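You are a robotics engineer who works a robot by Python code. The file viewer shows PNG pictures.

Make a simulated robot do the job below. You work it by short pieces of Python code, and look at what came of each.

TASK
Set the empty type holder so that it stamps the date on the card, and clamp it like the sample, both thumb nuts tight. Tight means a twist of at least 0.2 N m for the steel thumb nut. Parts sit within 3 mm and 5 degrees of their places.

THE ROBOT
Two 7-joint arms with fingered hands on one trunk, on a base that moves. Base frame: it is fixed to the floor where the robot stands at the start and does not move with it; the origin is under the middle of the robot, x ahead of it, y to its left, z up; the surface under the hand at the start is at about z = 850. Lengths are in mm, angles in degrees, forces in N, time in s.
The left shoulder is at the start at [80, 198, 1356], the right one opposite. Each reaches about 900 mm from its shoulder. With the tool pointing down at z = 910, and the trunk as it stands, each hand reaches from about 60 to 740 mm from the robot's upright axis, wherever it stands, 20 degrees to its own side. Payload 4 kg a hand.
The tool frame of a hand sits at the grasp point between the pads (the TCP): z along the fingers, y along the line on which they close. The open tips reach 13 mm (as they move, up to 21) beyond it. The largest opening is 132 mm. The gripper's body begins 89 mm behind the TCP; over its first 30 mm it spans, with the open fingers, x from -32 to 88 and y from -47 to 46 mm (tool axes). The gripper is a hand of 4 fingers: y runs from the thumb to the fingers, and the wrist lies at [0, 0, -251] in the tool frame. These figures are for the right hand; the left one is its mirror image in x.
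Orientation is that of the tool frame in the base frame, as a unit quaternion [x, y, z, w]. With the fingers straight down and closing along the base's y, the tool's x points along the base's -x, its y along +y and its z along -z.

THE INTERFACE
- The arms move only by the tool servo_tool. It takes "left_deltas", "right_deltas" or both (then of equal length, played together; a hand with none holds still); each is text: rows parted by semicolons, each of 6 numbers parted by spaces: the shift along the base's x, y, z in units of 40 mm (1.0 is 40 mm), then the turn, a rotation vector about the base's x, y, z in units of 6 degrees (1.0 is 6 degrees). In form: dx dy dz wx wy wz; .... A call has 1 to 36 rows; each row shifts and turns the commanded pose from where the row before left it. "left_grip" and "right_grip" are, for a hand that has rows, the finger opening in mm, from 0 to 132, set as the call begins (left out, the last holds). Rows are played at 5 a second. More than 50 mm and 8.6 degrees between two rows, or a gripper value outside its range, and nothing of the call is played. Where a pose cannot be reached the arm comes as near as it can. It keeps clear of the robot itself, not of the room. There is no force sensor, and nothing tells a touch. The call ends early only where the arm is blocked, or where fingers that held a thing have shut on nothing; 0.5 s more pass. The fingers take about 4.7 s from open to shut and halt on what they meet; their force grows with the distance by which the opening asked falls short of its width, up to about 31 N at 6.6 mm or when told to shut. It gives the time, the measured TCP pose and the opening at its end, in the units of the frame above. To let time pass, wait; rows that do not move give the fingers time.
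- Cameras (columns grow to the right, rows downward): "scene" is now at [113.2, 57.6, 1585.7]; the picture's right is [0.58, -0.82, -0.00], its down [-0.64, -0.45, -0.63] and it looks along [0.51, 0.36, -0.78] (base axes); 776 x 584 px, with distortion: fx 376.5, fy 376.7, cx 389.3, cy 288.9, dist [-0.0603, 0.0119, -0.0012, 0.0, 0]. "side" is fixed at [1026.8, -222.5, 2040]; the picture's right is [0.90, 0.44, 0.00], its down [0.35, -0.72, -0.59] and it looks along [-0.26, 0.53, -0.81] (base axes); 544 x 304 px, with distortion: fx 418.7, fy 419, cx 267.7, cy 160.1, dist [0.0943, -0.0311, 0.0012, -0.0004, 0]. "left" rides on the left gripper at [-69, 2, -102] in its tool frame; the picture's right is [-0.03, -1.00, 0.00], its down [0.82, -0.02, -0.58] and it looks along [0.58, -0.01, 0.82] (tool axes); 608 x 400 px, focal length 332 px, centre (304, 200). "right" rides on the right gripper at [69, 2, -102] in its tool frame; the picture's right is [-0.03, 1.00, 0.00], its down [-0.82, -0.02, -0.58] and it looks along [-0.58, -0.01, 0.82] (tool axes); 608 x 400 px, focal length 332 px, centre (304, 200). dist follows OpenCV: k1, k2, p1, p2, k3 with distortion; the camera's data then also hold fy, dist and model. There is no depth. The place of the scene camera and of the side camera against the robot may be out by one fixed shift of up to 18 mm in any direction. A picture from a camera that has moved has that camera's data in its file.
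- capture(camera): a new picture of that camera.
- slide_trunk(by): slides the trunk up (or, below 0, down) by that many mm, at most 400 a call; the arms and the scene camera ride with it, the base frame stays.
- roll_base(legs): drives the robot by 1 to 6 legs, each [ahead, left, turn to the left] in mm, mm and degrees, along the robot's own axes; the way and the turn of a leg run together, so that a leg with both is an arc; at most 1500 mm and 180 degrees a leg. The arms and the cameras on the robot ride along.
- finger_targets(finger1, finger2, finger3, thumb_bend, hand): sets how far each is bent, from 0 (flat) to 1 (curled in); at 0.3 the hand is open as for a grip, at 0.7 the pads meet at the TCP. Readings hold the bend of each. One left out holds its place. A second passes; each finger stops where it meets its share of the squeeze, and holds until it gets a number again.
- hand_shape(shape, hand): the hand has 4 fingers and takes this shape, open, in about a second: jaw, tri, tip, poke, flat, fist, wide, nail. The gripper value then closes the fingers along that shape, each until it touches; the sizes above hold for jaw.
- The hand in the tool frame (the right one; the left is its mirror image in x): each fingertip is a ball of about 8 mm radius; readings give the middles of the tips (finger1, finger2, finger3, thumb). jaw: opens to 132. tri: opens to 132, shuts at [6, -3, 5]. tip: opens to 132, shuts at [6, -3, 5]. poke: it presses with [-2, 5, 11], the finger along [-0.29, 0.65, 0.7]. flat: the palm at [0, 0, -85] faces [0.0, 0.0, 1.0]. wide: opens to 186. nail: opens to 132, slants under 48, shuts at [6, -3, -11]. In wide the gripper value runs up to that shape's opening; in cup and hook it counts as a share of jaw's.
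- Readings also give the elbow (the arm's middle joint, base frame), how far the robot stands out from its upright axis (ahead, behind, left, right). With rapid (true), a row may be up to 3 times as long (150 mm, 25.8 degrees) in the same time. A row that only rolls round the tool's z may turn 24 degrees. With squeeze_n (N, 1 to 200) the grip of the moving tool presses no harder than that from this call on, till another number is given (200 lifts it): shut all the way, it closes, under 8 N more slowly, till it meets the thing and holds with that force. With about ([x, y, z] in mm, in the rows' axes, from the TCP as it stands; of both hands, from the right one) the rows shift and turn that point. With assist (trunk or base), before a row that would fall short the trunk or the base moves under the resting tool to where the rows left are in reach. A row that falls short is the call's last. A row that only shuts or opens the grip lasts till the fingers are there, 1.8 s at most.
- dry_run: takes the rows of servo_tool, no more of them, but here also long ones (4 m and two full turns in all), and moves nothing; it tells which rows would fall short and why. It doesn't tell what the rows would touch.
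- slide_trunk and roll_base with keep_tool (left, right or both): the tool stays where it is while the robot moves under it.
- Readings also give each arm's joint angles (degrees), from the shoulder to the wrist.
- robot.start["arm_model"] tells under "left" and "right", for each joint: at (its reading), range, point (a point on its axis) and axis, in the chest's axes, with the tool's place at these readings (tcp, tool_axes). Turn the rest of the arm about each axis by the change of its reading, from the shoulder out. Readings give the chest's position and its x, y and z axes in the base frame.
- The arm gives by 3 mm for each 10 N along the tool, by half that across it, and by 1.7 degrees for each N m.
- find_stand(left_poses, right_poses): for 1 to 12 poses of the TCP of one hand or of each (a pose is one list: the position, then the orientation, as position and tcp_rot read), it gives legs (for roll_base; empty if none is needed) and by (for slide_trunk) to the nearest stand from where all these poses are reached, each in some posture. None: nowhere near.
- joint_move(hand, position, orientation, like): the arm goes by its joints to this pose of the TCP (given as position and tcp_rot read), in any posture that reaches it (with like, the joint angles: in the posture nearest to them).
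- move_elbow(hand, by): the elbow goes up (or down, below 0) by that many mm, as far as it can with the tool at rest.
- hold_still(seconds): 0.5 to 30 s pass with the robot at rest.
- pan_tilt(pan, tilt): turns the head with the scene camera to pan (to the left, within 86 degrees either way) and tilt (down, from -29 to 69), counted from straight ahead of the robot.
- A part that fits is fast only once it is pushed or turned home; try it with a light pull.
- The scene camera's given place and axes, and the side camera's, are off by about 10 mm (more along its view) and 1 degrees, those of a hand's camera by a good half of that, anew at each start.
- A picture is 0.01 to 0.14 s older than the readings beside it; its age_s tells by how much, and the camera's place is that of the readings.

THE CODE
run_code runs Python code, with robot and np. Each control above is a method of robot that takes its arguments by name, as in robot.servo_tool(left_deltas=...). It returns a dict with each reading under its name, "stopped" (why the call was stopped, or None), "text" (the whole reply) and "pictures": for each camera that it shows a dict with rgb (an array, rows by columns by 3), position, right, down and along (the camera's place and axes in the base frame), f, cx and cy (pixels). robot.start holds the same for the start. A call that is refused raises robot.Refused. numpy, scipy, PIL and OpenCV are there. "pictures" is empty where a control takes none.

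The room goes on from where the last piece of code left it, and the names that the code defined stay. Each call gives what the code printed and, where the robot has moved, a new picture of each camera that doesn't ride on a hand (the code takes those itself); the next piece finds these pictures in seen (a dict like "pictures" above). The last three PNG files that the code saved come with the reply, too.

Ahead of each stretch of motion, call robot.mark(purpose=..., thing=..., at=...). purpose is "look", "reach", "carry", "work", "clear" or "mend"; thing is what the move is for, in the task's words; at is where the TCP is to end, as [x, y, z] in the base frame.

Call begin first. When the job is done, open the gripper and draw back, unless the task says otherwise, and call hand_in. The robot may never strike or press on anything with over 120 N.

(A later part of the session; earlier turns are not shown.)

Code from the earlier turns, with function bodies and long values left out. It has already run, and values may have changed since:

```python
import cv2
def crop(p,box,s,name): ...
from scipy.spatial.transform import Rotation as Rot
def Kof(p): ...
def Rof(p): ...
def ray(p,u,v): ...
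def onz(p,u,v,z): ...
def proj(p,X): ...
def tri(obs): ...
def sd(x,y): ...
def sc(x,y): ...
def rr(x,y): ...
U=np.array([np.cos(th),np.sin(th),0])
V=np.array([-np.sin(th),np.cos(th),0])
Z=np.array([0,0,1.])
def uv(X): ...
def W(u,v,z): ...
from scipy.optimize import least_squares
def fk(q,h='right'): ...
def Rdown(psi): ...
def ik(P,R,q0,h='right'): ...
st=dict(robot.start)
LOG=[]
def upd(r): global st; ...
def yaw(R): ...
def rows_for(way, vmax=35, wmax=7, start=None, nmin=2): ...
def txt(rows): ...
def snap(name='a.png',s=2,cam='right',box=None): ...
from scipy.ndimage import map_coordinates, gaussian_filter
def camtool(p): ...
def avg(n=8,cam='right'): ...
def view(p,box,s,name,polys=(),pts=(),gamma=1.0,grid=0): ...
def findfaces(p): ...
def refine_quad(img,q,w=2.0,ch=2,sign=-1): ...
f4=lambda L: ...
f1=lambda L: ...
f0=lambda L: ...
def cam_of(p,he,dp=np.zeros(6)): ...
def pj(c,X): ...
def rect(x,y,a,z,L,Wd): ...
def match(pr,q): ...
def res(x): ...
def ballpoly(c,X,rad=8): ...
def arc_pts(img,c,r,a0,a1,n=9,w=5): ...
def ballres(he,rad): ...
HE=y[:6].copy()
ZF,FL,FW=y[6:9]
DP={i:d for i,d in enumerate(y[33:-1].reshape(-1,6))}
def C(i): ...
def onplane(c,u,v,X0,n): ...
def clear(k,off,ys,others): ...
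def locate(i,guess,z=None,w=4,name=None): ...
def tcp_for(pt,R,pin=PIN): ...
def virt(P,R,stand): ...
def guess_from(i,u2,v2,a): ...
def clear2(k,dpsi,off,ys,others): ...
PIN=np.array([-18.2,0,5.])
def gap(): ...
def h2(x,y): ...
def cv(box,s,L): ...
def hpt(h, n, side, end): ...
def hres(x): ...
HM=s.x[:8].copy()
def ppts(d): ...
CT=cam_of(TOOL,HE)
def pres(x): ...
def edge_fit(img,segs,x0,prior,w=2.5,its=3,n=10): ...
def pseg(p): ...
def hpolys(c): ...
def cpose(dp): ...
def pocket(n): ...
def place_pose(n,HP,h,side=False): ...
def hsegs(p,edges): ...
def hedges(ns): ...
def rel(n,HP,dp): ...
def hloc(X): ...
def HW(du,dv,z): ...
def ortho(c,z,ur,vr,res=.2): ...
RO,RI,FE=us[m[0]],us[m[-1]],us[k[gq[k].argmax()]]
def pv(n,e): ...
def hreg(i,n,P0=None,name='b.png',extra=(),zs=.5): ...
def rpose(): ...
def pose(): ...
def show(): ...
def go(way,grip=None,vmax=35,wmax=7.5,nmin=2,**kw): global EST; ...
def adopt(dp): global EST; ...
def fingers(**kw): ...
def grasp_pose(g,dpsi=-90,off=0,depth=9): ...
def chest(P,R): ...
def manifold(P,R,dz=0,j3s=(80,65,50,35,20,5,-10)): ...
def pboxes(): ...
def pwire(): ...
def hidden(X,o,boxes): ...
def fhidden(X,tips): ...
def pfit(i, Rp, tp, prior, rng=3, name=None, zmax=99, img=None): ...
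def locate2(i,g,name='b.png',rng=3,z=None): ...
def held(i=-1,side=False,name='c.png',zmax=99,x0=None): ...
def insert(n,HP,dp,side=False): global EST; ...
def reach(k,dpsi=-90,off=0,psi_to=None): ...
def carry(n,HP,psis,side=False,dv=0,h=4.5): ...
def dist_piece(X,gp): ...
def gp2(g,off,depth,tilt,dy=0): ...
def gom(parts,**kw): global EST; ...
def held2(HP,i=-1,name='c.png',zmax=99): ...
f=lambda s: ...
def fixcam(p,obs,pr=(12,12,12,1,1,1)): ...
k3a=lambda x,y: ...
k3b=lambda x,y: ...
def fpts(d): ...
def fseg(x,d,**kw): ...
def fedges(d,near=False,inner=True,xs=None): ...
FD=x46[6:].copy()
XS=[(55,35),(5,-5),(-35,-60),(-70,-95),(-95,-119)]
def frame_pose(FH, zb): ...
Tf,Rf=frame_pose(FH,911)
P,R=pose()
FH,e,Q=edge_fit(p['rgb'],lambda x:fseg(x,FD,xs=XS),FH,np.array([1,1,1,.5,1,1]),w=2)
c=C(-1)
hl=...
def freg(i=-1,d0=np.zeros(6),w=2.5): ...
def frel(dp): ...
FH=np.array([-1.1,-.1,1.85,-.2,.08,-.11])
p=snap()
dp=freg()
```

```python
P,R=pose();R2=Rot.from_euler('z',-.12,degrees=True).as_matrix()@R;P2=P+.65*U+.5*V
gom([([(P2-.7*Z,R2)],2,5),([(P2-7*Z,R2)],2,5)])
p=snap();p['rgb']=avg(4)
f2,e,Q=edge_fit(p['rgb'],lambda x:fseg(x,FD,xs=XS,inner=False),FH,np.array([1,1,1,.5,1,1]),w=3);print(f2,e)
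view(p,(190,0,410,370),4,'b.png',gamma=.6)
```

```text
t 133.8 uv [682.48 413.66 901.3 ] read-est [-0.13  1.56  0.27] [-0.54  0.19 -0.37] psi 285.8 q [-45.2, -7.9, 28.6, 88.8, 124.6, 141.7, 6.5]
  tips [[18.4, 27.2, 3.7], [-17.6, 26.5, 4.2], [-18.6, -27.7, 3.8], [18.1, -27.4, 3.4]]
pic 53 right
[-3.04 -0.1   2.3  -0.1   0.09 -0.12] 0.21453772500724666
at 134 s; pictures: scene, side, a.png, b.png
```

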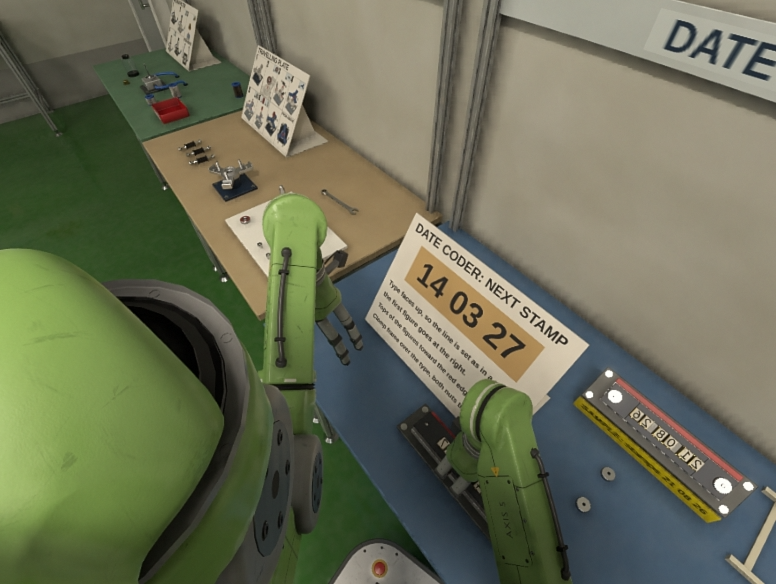

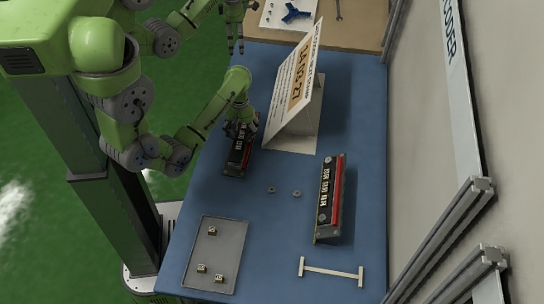

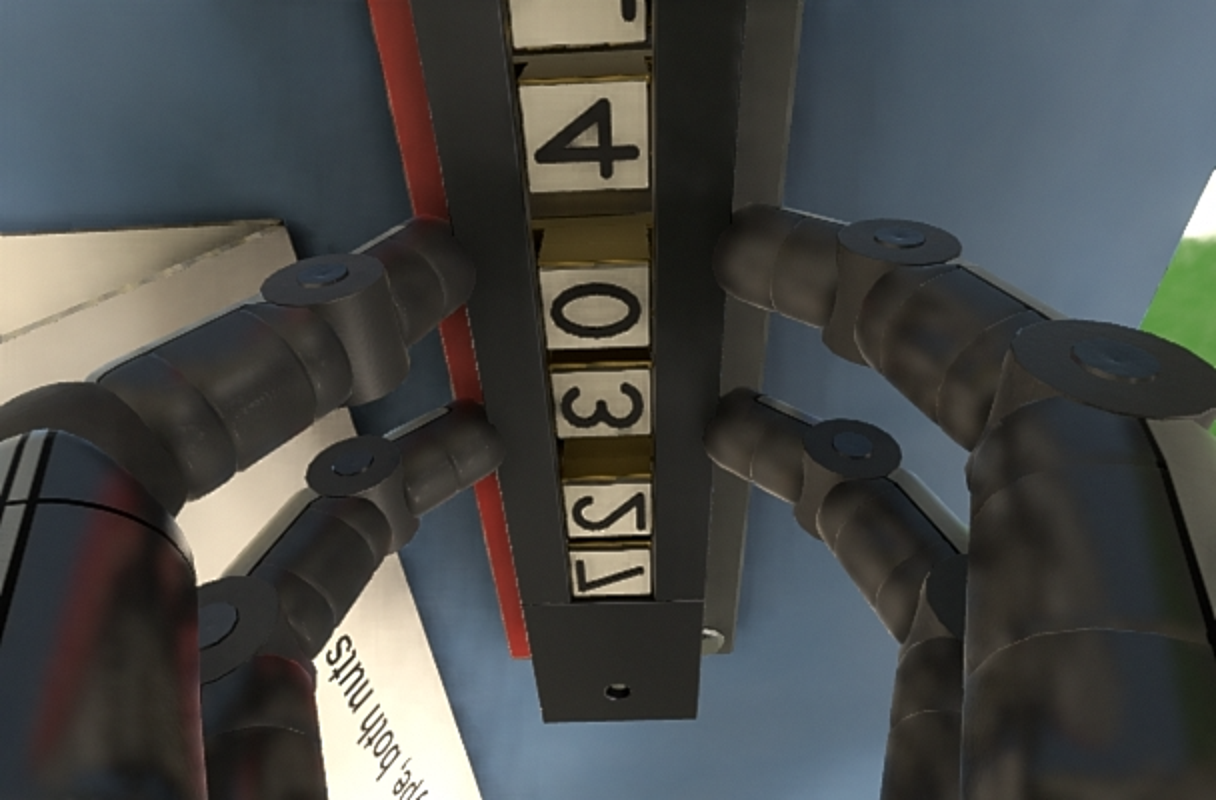

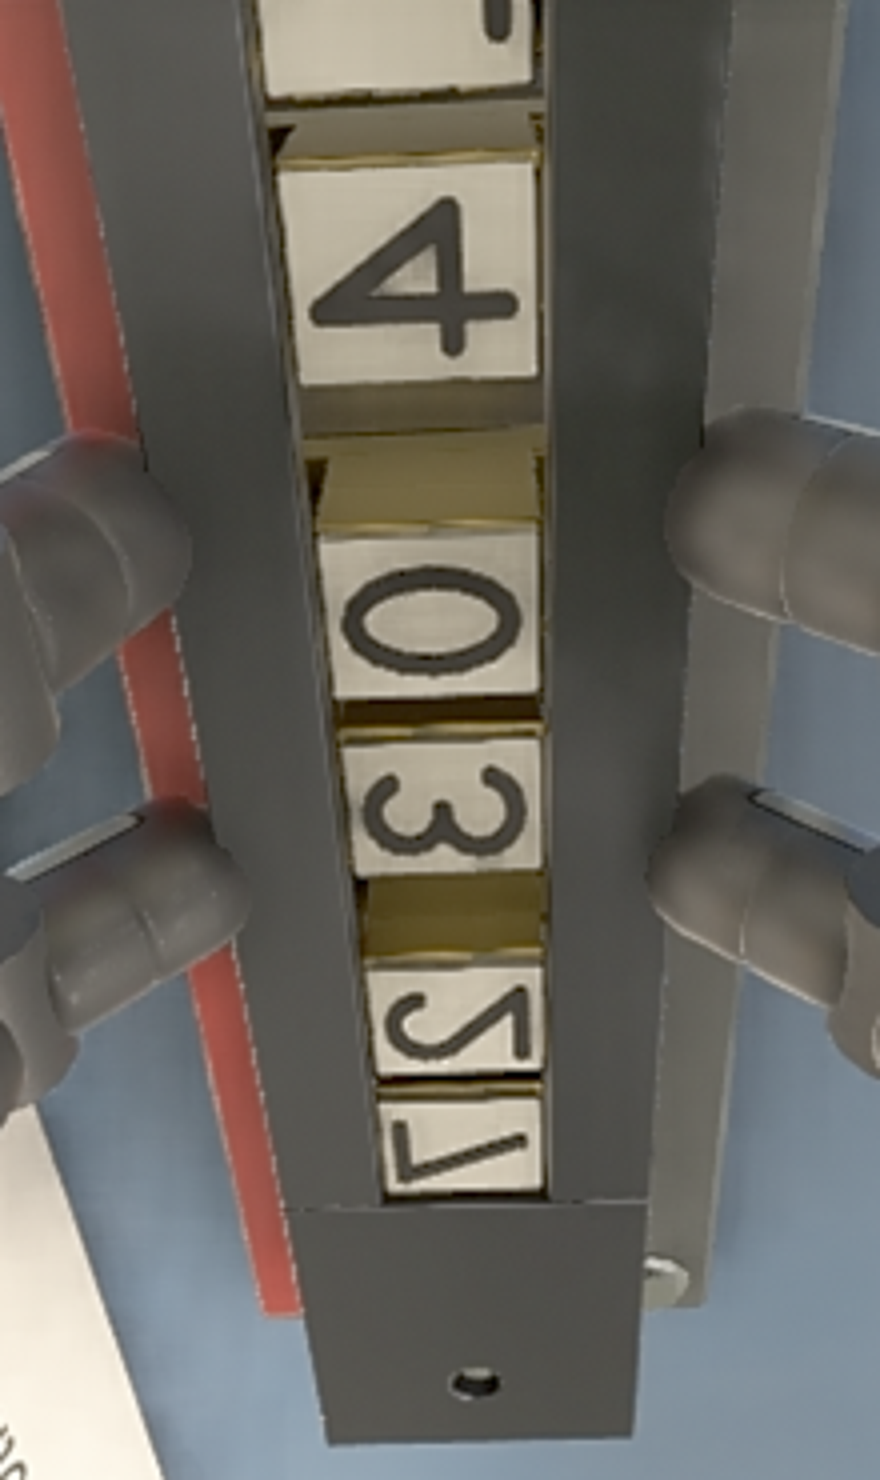

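```python
P,R=pose();go([(P-11.2*Z,R)],vmax=3.5)
p=snap();p['rgb']=avg(3)
f2,e,Q=edge_fit(p['rgb'],lambda x:fseg(x,FD,xs=XS,inner=False),FH,np.array([1,1,1,.5,1,1]),w=3);print(f2,e)
view(LOG[14],(180,135,245,200),14,'b.png',gamma=.8);view(LOG[45],(10,0,110,70),10,'c.png',gamma=.8)
```

```text
t 135.0 uv [682.63 413.1  890.5 ] read-est [0.02 1.   0.67] [-0.54  0.19 -0.37] psi 285.8 q [-45.2, -7.2, 26.5, 88.7, 126.8, 138.7, 8.8]
  tips [[18.4, 27.2, 3.7], [-17.6, 26.5, 4.2], [-18.6, -27.7, 3.8], [18.1, -27.4, 3.4]]
pic 54 right
[-3.15 -0.14  2.18  0.01  0.37 -0.15] 0.24318732642316698
at 135 s; pictures: scene, side, a.png, b.png, c.png
```

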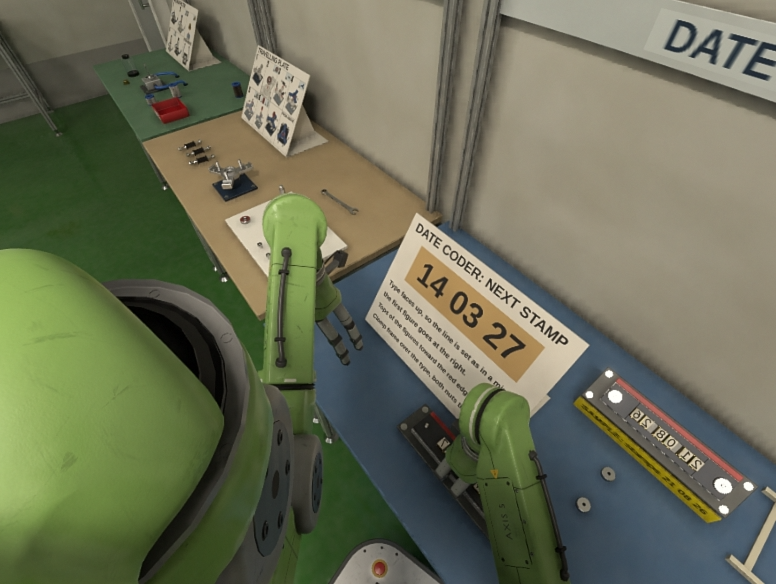

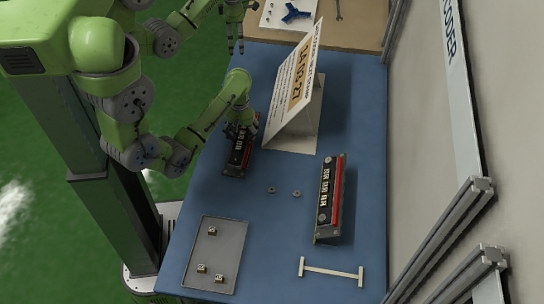

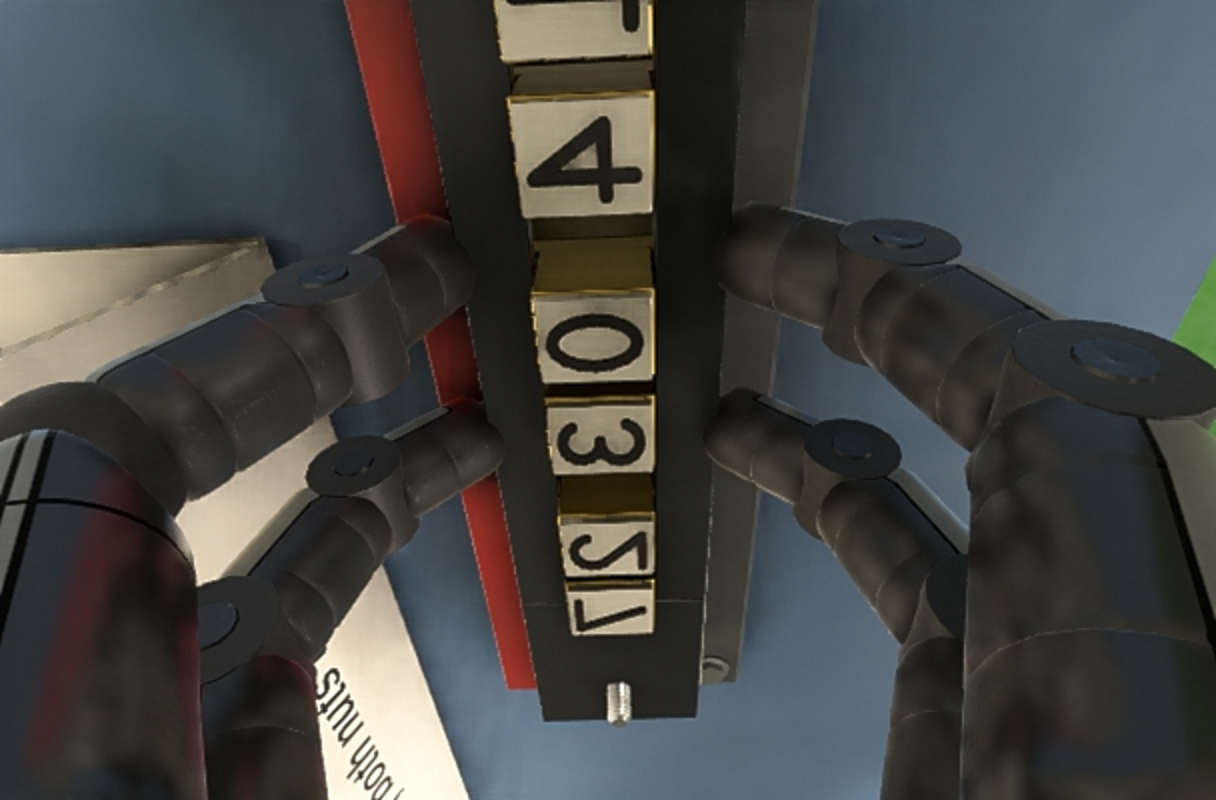

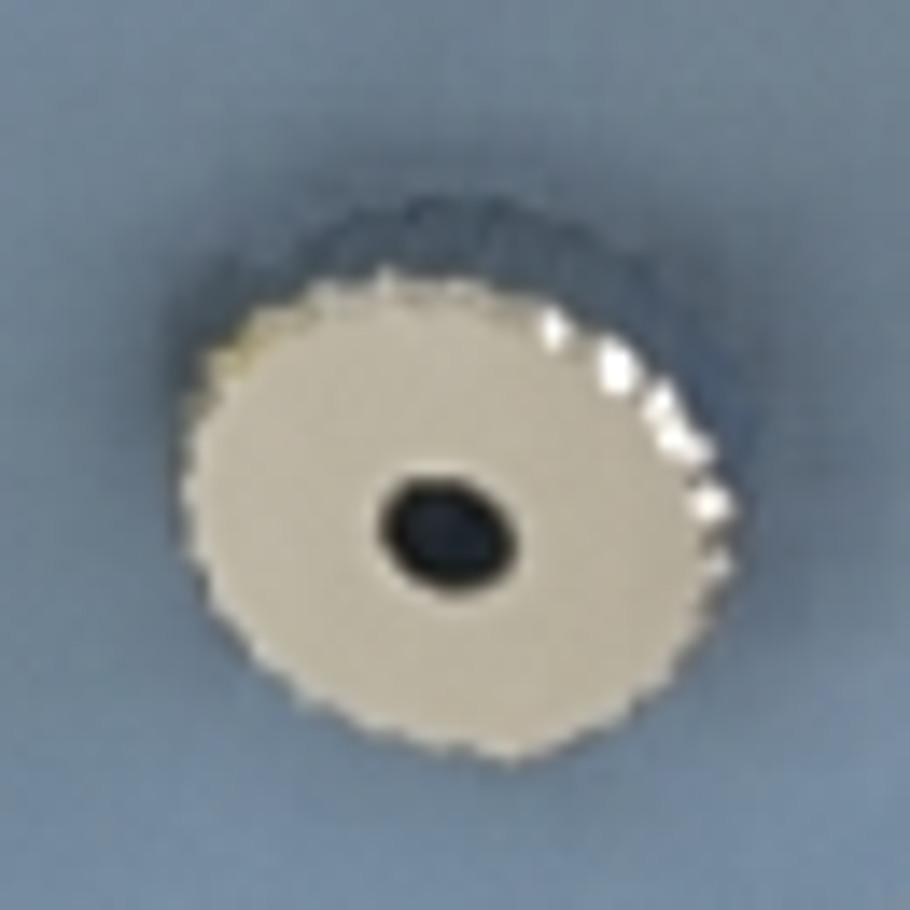

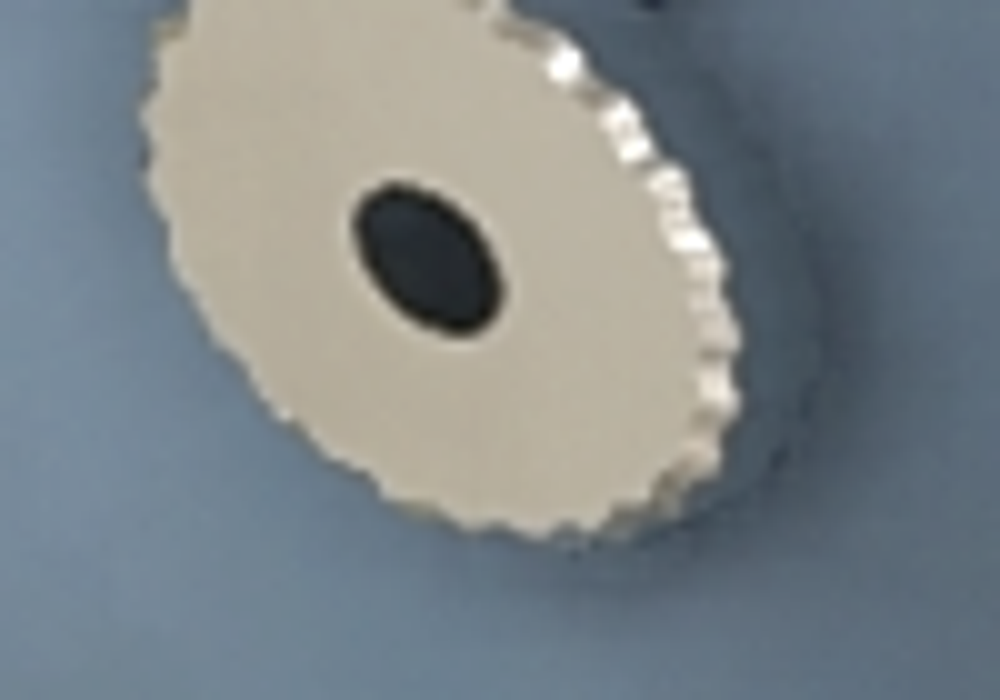

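```python
def bright_rim(img,c0,r0,r1,n=48):
    a=img[...,0].astype(float);out=[]
    for t in np.linspace(0,2*np.pi,n,endpoint=False):
        d=np.array([np.cos(t),np.sin(t)]);ss=np.arange(r0,r1,.25);f=lambda s:map_coordinates(a,[c0[1]+s*d[1],c0[0]+s*d[0]],order=1,mode='nearest')
        g=f(ss-.5)-f(ss+.5);q=np.array(c0)+d*ss[g.argmax()]
        if q[1]>1 and g.max()>25: out.append(q)
    return np.array(out)
def circ(X):
    s=least_squares(lambda p:np.linalg.norm(X[:,:2]-p[:2],axis=1)-p[2],np.r_[X[:,:2].mean(0),12],loss='soft_l1',f_scale=.3);return s.x
for i,c0,r in[(14,cv((180,135),14,[(448,533)])[0],(12,24)),(45,cv((10,0),10,[(428,259)])[0],(18,38))]:
    for z in (858,861):
        q=bright_rim(LOG[i]['rgb'],c0,*r);cc=circ(np.array([onz(C(i),*x,z) for x in q]));print(i,z,uv(np.r_[cc[:2],z]),cc[2],uv(onz(C(i),*c0,z)))
X,e=tri([(C(14),*cv((180,135),14,[(448,533)])[0]),(C(4),*h2(348,707)),(C(1),*h2(336,734)),(C(9),*h2(332,691))]);print(uv(X),e)
def cyl(c,X,r,hs):
    t=np.linspace(0,6.283,40);return [pj(c,np.c_[X[0]+r*np.cos(t),X[1]+r*np.sin(t),X[2]-h+0*t]) for h in hs]
view(LOG[4],(150,328,200,372),18,'a.png',polys=cyl(C(4),onz(C(4),*h2(348,707),860),12.3,[0,10]))
view(LOG[14],(180,135,245,200),14,'b.png',gamma=.7,polys=cyl(C(14),onz(C(14),*cv((180,135),14,[(448,533)])[0],860),12.3,[0,10]))
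```

```text
14 858 [820.16 231.24 858.  ] 12.653324162385957 [820.53 231.88 858.  ]
14 861 [819.31 229.42 861.  ] 12.451026336118353 [819.68 230.05 861.  ]
45 858 [904.54 232.86 858.  ] 12.703052122951664 [905.43 232.96 858.  ]
45 861 [902.5  232.71 861.  ] 12.486823426749368 [903.38 232.81 861.  ]
[819.21 231.34 859.62] [0.97, 0.21, 0.5, 0.66]
at 135 s; pictures: a.png, b.png
```

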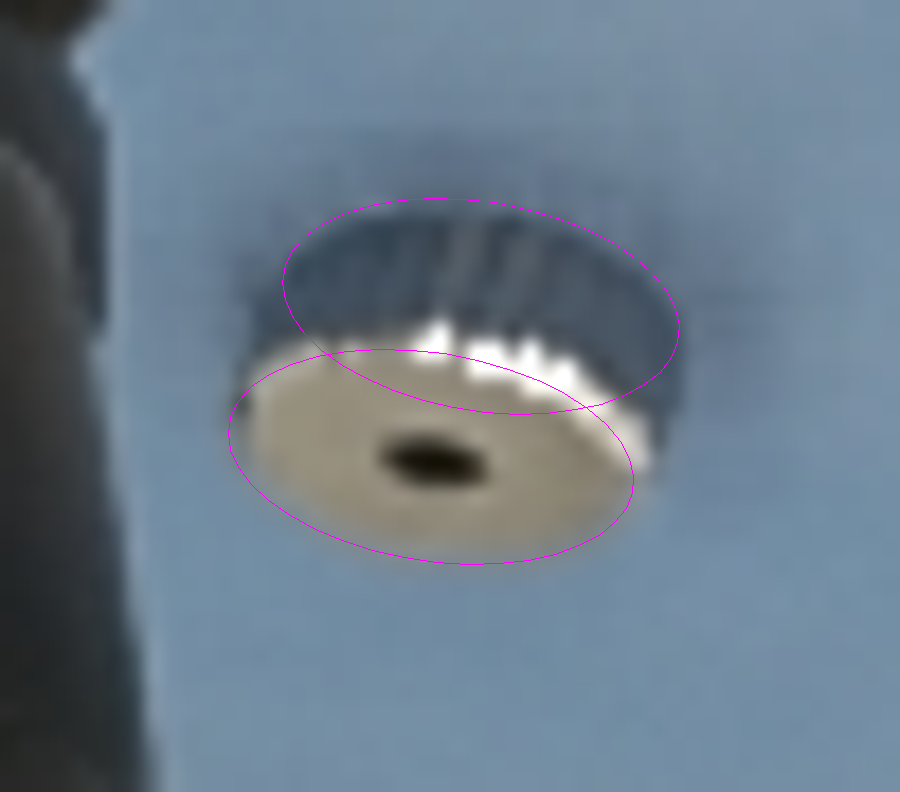

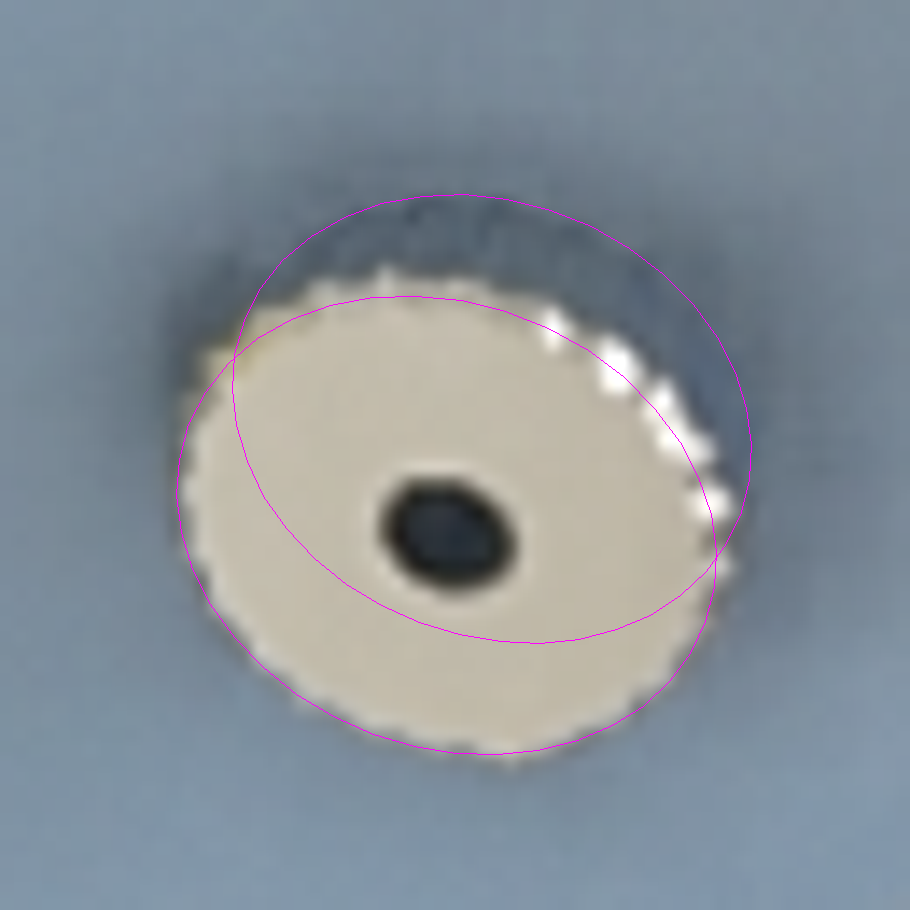

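```python
P,R=pose()
robot.mark(purpose='clear',thing='clamp frame',at=(P+30*Z).tolist())
rows=[np.zeros(6)]*3+rows_for([(P+30*Z,R)],vmax=12)
upd(robot.servo_tool(right_deltas=txt(rows),right_grip=52));EST=(P+30*Z,R);show()
p=snap();p['rgb']=avg(3)
f3,e,Q=edge_fit(p['rgb'],lambda x:fseg(x,FD,xs=XS,inner=False),FH+[0,0,32.3,0,0,0],np.array([1,1,1,.5,1,1]),w=3);print(f3,e,hloc(EST[0]+R@f3[:3]))
```

```text
t 137.7 uv [682.77 413.58 920.1 ] read-est [0.16 1.48 0.27] [-0.54  0.19 -0.37] psi 285.8 q [-45.1, -9.2, 32.9, 88.4, 120.3, 147.3, 2.2]
  tips [[18.0, 33.9, 6.0], [-17.7, 33.6, 5.5], [-18.4, -34.1, 4.9], [18.0, -34.5, 6.3]]
pic 55 right
[-2.4   0.83 31.54 -0.18  1.25 -0.41] 0.5006667399023151 [ -0.17   1.94 888.29]
at 138 s; pictures: scene, side, a.png
```

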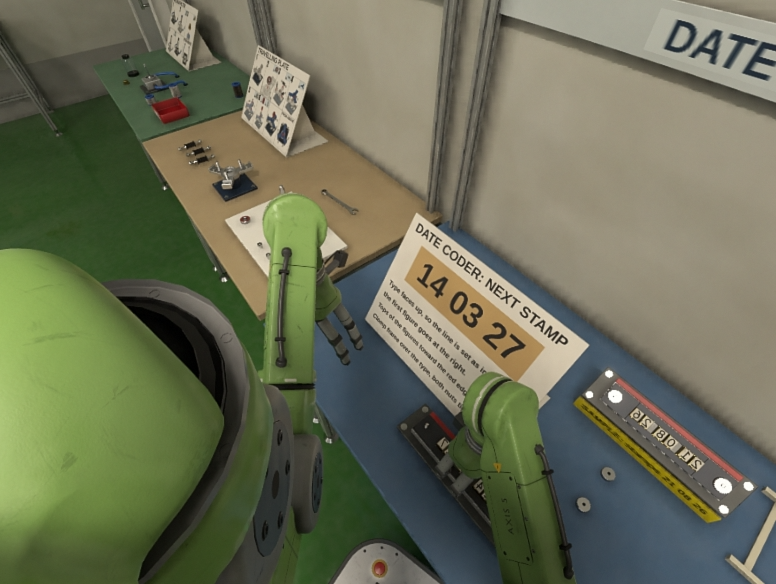

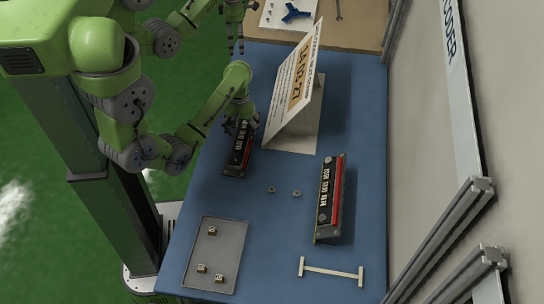

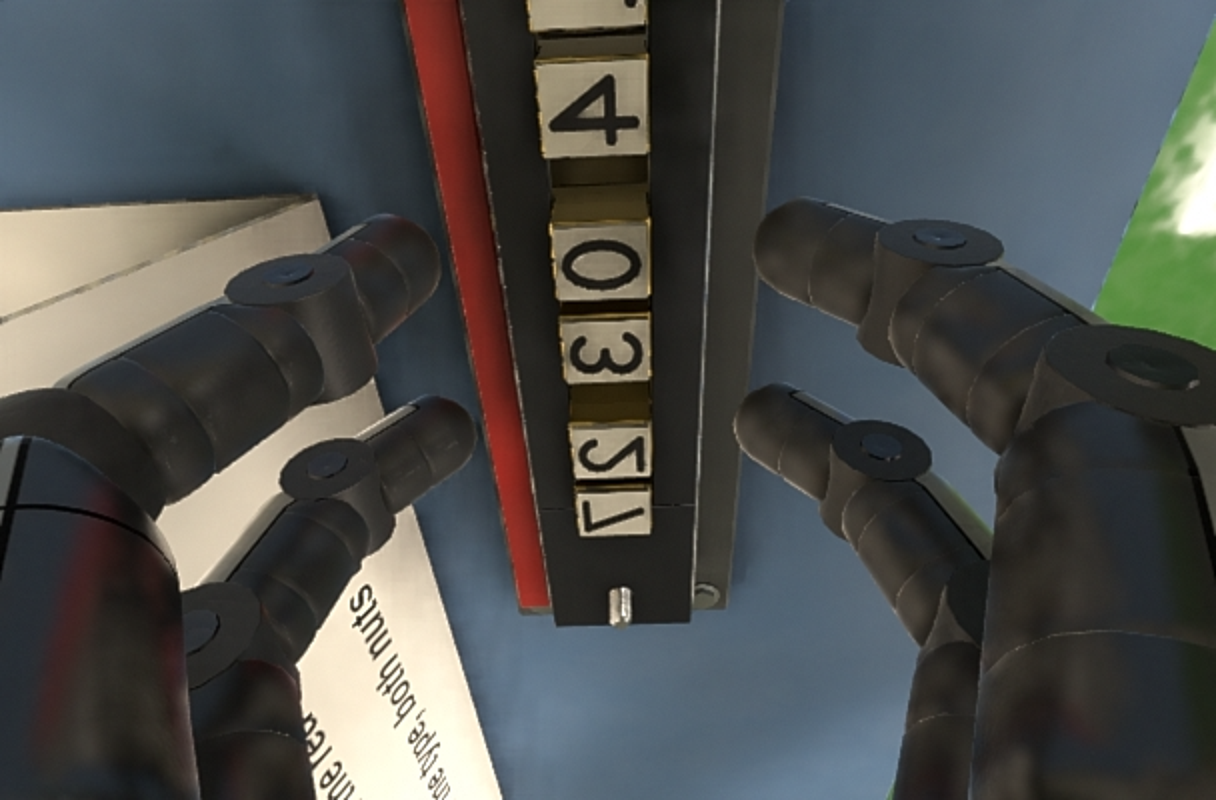

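```python
dp=freg(55);c=C(55)
for nm,q,vv in [('end L',(556,626),119.2),('end R',(689,623),119.2),('seam L',(560,508),67.5),('seam R',(675,506),67.5),('stud top',(621,624),104.7)]: print(nm,hloc(onplane(c,*h2(*q),HW(0,vv,0),V)))
adopt(dp*np.r_[1,1,.7,.7,.7,.7])
NA=W(819.3,231.3,860);NB=W(903.8,232.9,860)
RN=Rdown(345);T=tcp_for(NA-2*Z,RN,PIN)
robot.mark(purpose='reach',thing='thumb nut',at=T.tolist())
go([(W(715,330,922),Rdown(306)),(W(800,245,905),Rdown(336)),(T+24*Z,RN)],grip=36,vmax=26)
p=snap();p['rgb']=avg(3)
view(p,(230,130,380,250),7,'c.png',gamma=.7,polys=cyl(C(-1),NA,12.5,[0,10]))
```

```text
dp [-0.02  0.56 -1.48] [ 0.56 -0.23  0.07] 0.2257859568549126
end L [ 20.94 119.07 887.46]
end R [-21.56 119.33 887.09]
seam L [ 15.36  67.41 886.12]
seam R [-16.26  67.6  886.23]
stud top [ -0.23 104.7  897.28]
t 140.4 uv [834.78 222.63 888.  ] read-est [-0.1   0.74  1.  ] [-0.3  -0.54 -0.4 ] psi 344.6 q [-6.1, -18.9, 43.8, 79.5, 131.7, 131.1, -83.8]
  tips [[18.1, 25.9, 5.5], [-18.3, 25.6, 5.0], [-18.1, -25.6, 4.8], [18.0, -26.4, 5.6]]
pic 56 right
at 140 s; pictures: scene, side, b.png, a.png, c.png
```

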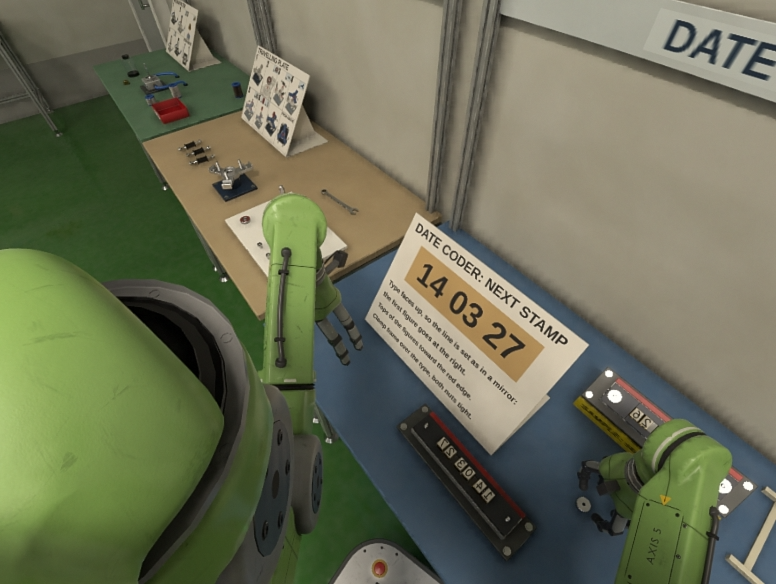

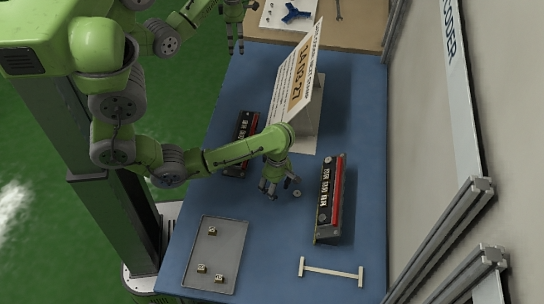

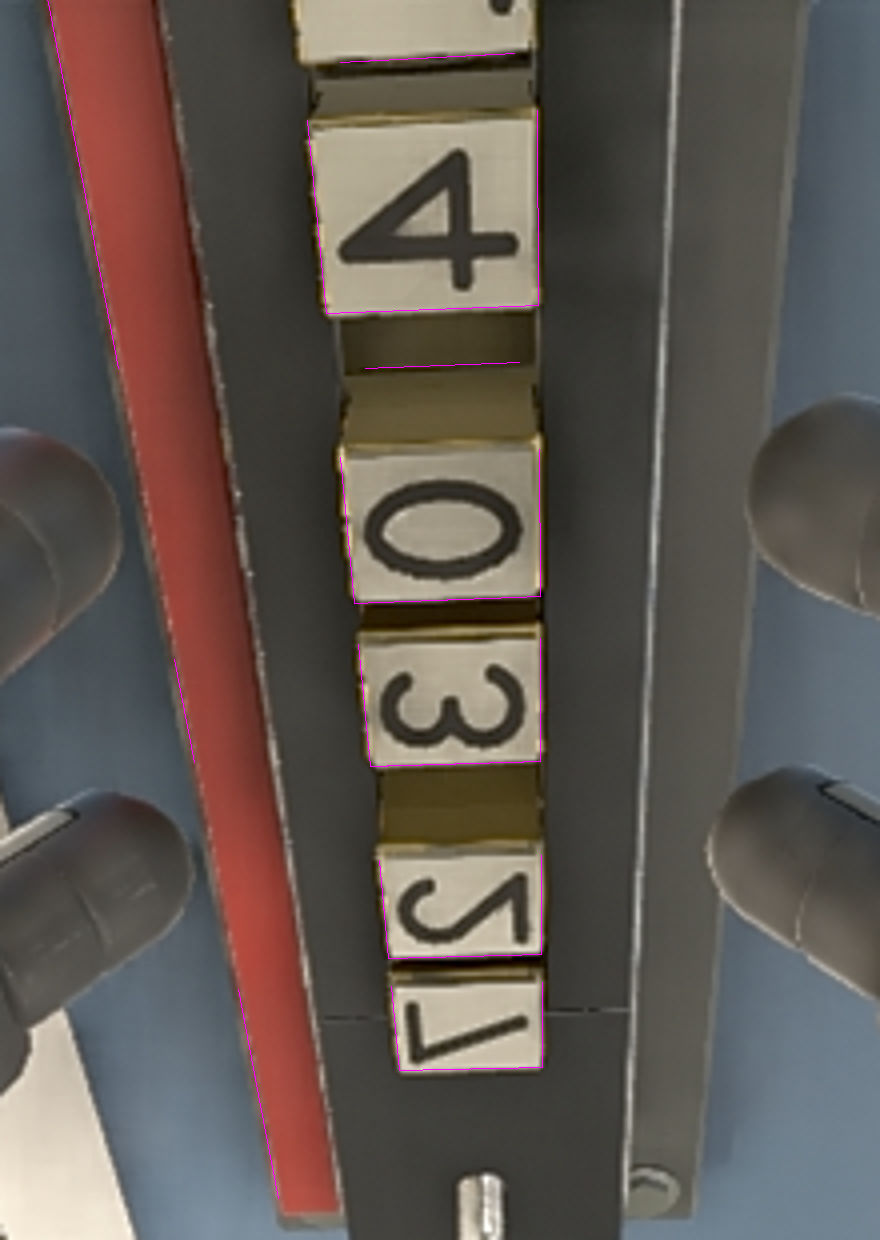

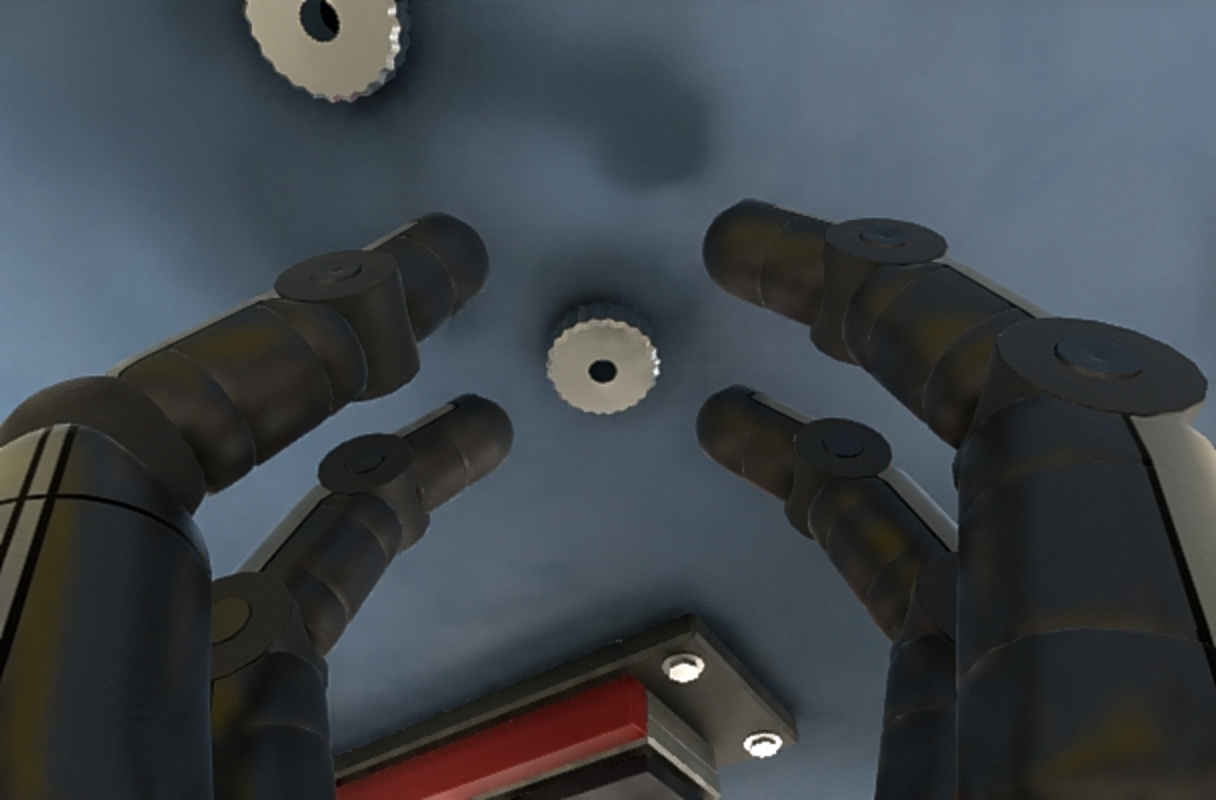

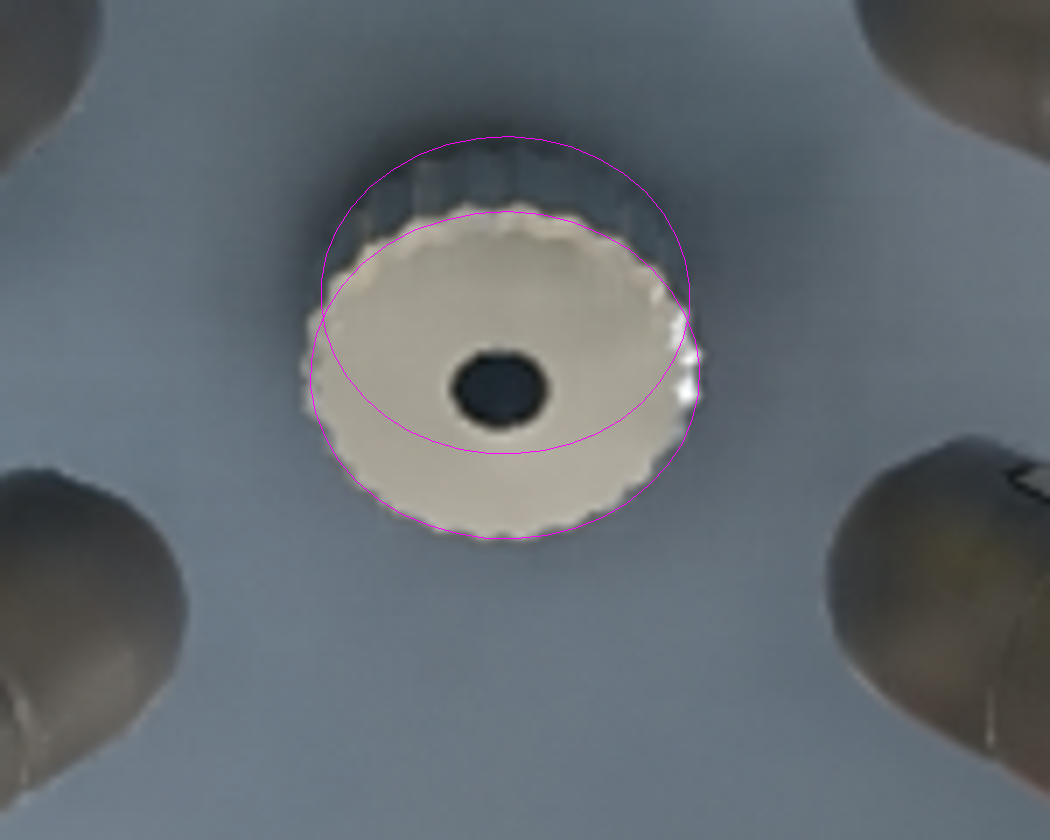

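```python
def hole_px(p,guess,r=14):
    a=p['rgb'][...,0].astype(float);x,y_=int(guess[0]),int(guess[1]);sub=cv2.resize(a[y_-r:y_+r+1,x-r:x+r+1],None,fx=4,fy=4,interpolation=cv2.INTER_CUBIC)
    m=(sub<(np.percentile(sub,3)+np.percentile(sub,70))/2).astype(np.uint8);n,l,stt,cen=cv2.connectedComponentsWithStats(m)
    k=1+np.argmin([np.linalg.norm(cen[j]-(4*r+1.5))+(1e3 if stt[j,4]<500 else 0) for j in range(1,n)]);return (cen[k]+.5)/4-.5+[x-r,y_-r],stt[k,2]/4
q,w_=hole_px(p,pj(C(-1),NA)[0]);NA=onz(C(-1),*q,860);print(uv(NA),w_)
NB=onz(C(-1),*h2(320,17),860);print(uv(NB))
R=Rot.from_rotvec(np.radians([.1,.35,0])).as_matrix()@RN;T=tcp_for(NA-4*Z,R,PIN)
go([(T+10*Z,R),(T,R)],vmax=7)
p=snap('b.png');q,w_=hole_px(p,pj(CT,[-18.2,0,3])[0]);print(onplane(CT,*q,np.array([0,0,2.6]),Z))
```

```text
[819.08 231.85 860.  ] 14.25
[902.55 232.17 860.  ]
t 141.6 uv [835.63 221.97 864.5 ] read-est [ 0.94 -0.46  3.62] [-0.26 -0.68 -0.4 ] psi 344.6 q [-5.9, -17.1, 39.5, 78.4, 135.7, 125.4, -80.3]
  tips [[18.1, 25.9, 5.5], [-18.3, 25.6, 5.0], [-18.1, -25.6, 4.8], [18.0, -26.4, 5.6]]
pic 57 right
[-17.73   0.13   2.6 ]
at 142 s; pictures: scene, side, b.png
```

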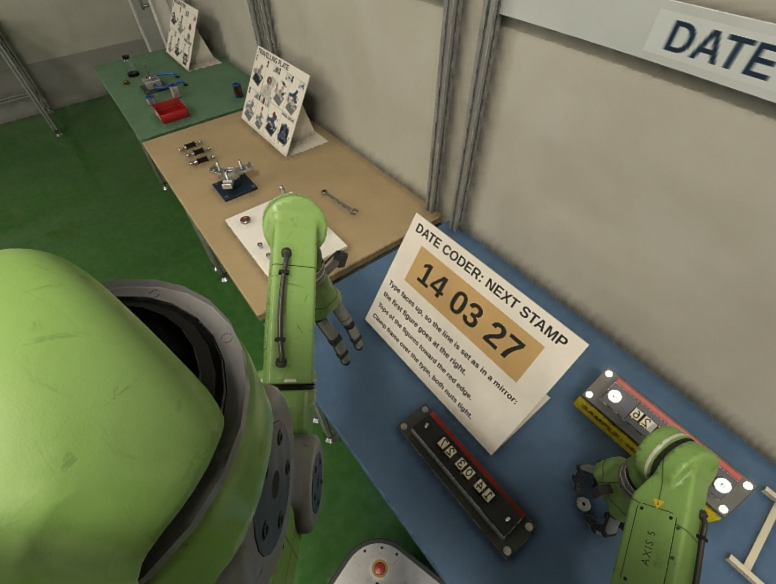

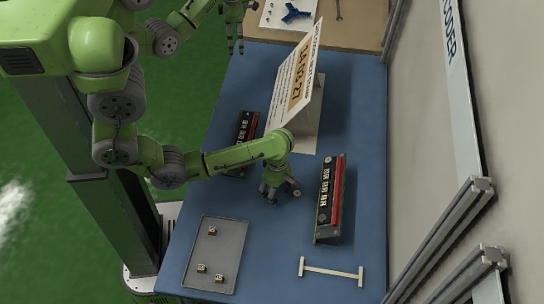

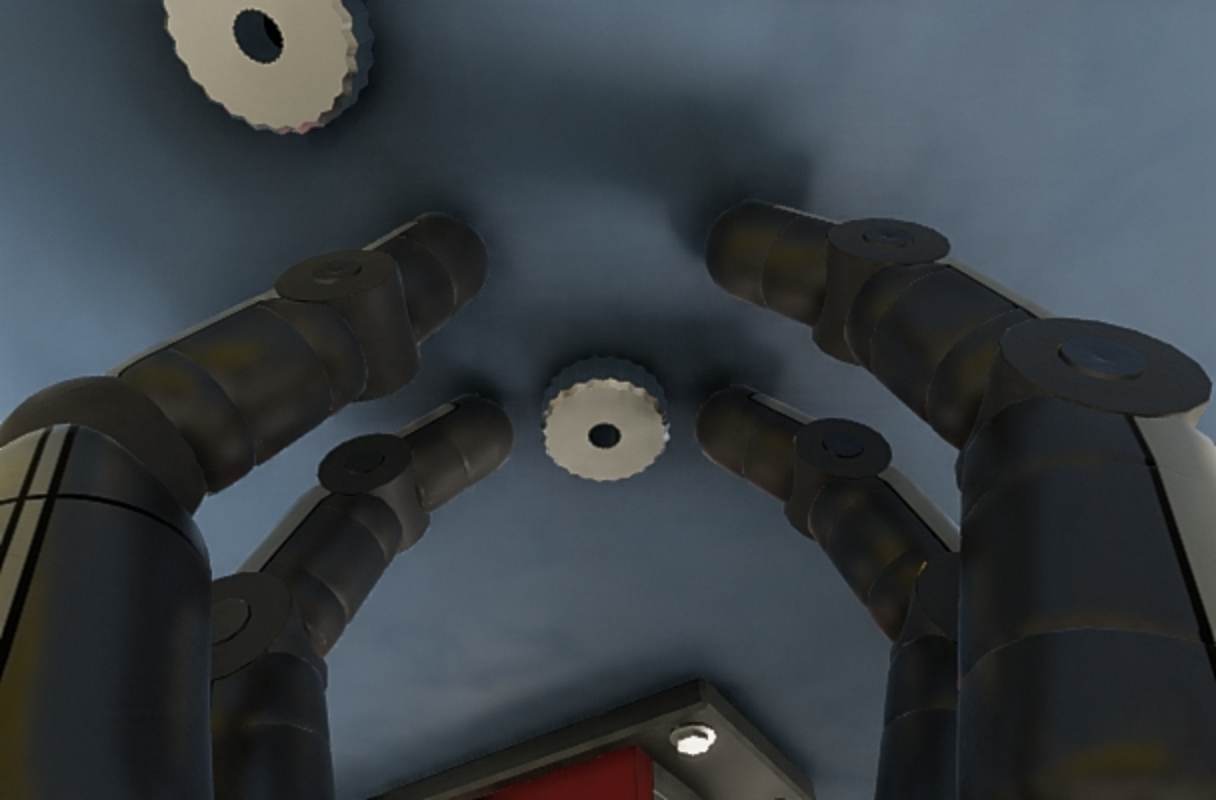

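```python
r=upd(robot.servo_tool(right_deltas='0 0 0 0 0 0',right_grip=17,squeeze_n=16));show();print(st['right_gripper_width'])
p=snap();view(p,(230,150,380,270),7,'c.png',gamma=.7)
```

```text
STOPPED: stopped in row 1 (right hand): the held thing left the tool; the commanded pose is now the measured one
t 143.6 uv [836.51 222.14 866.4 ] read-est [ 1.82 -0.29  5.52] [-0.21 -0.33 -0.4 ] psi 344.6 q [-5.8, -17.0, 39.8, 78.2, 135.5, 126.1, -80.7]
  tips [[17.5, 15.6, 5.3], [-17.3, 18.7, 7.0], [-17.8, -18.5, 6.6], [17.8, -15.7, 5.6]]
16.0
pic 58 right
at 144 s; pictures: scene, side, a.png, c.png
```

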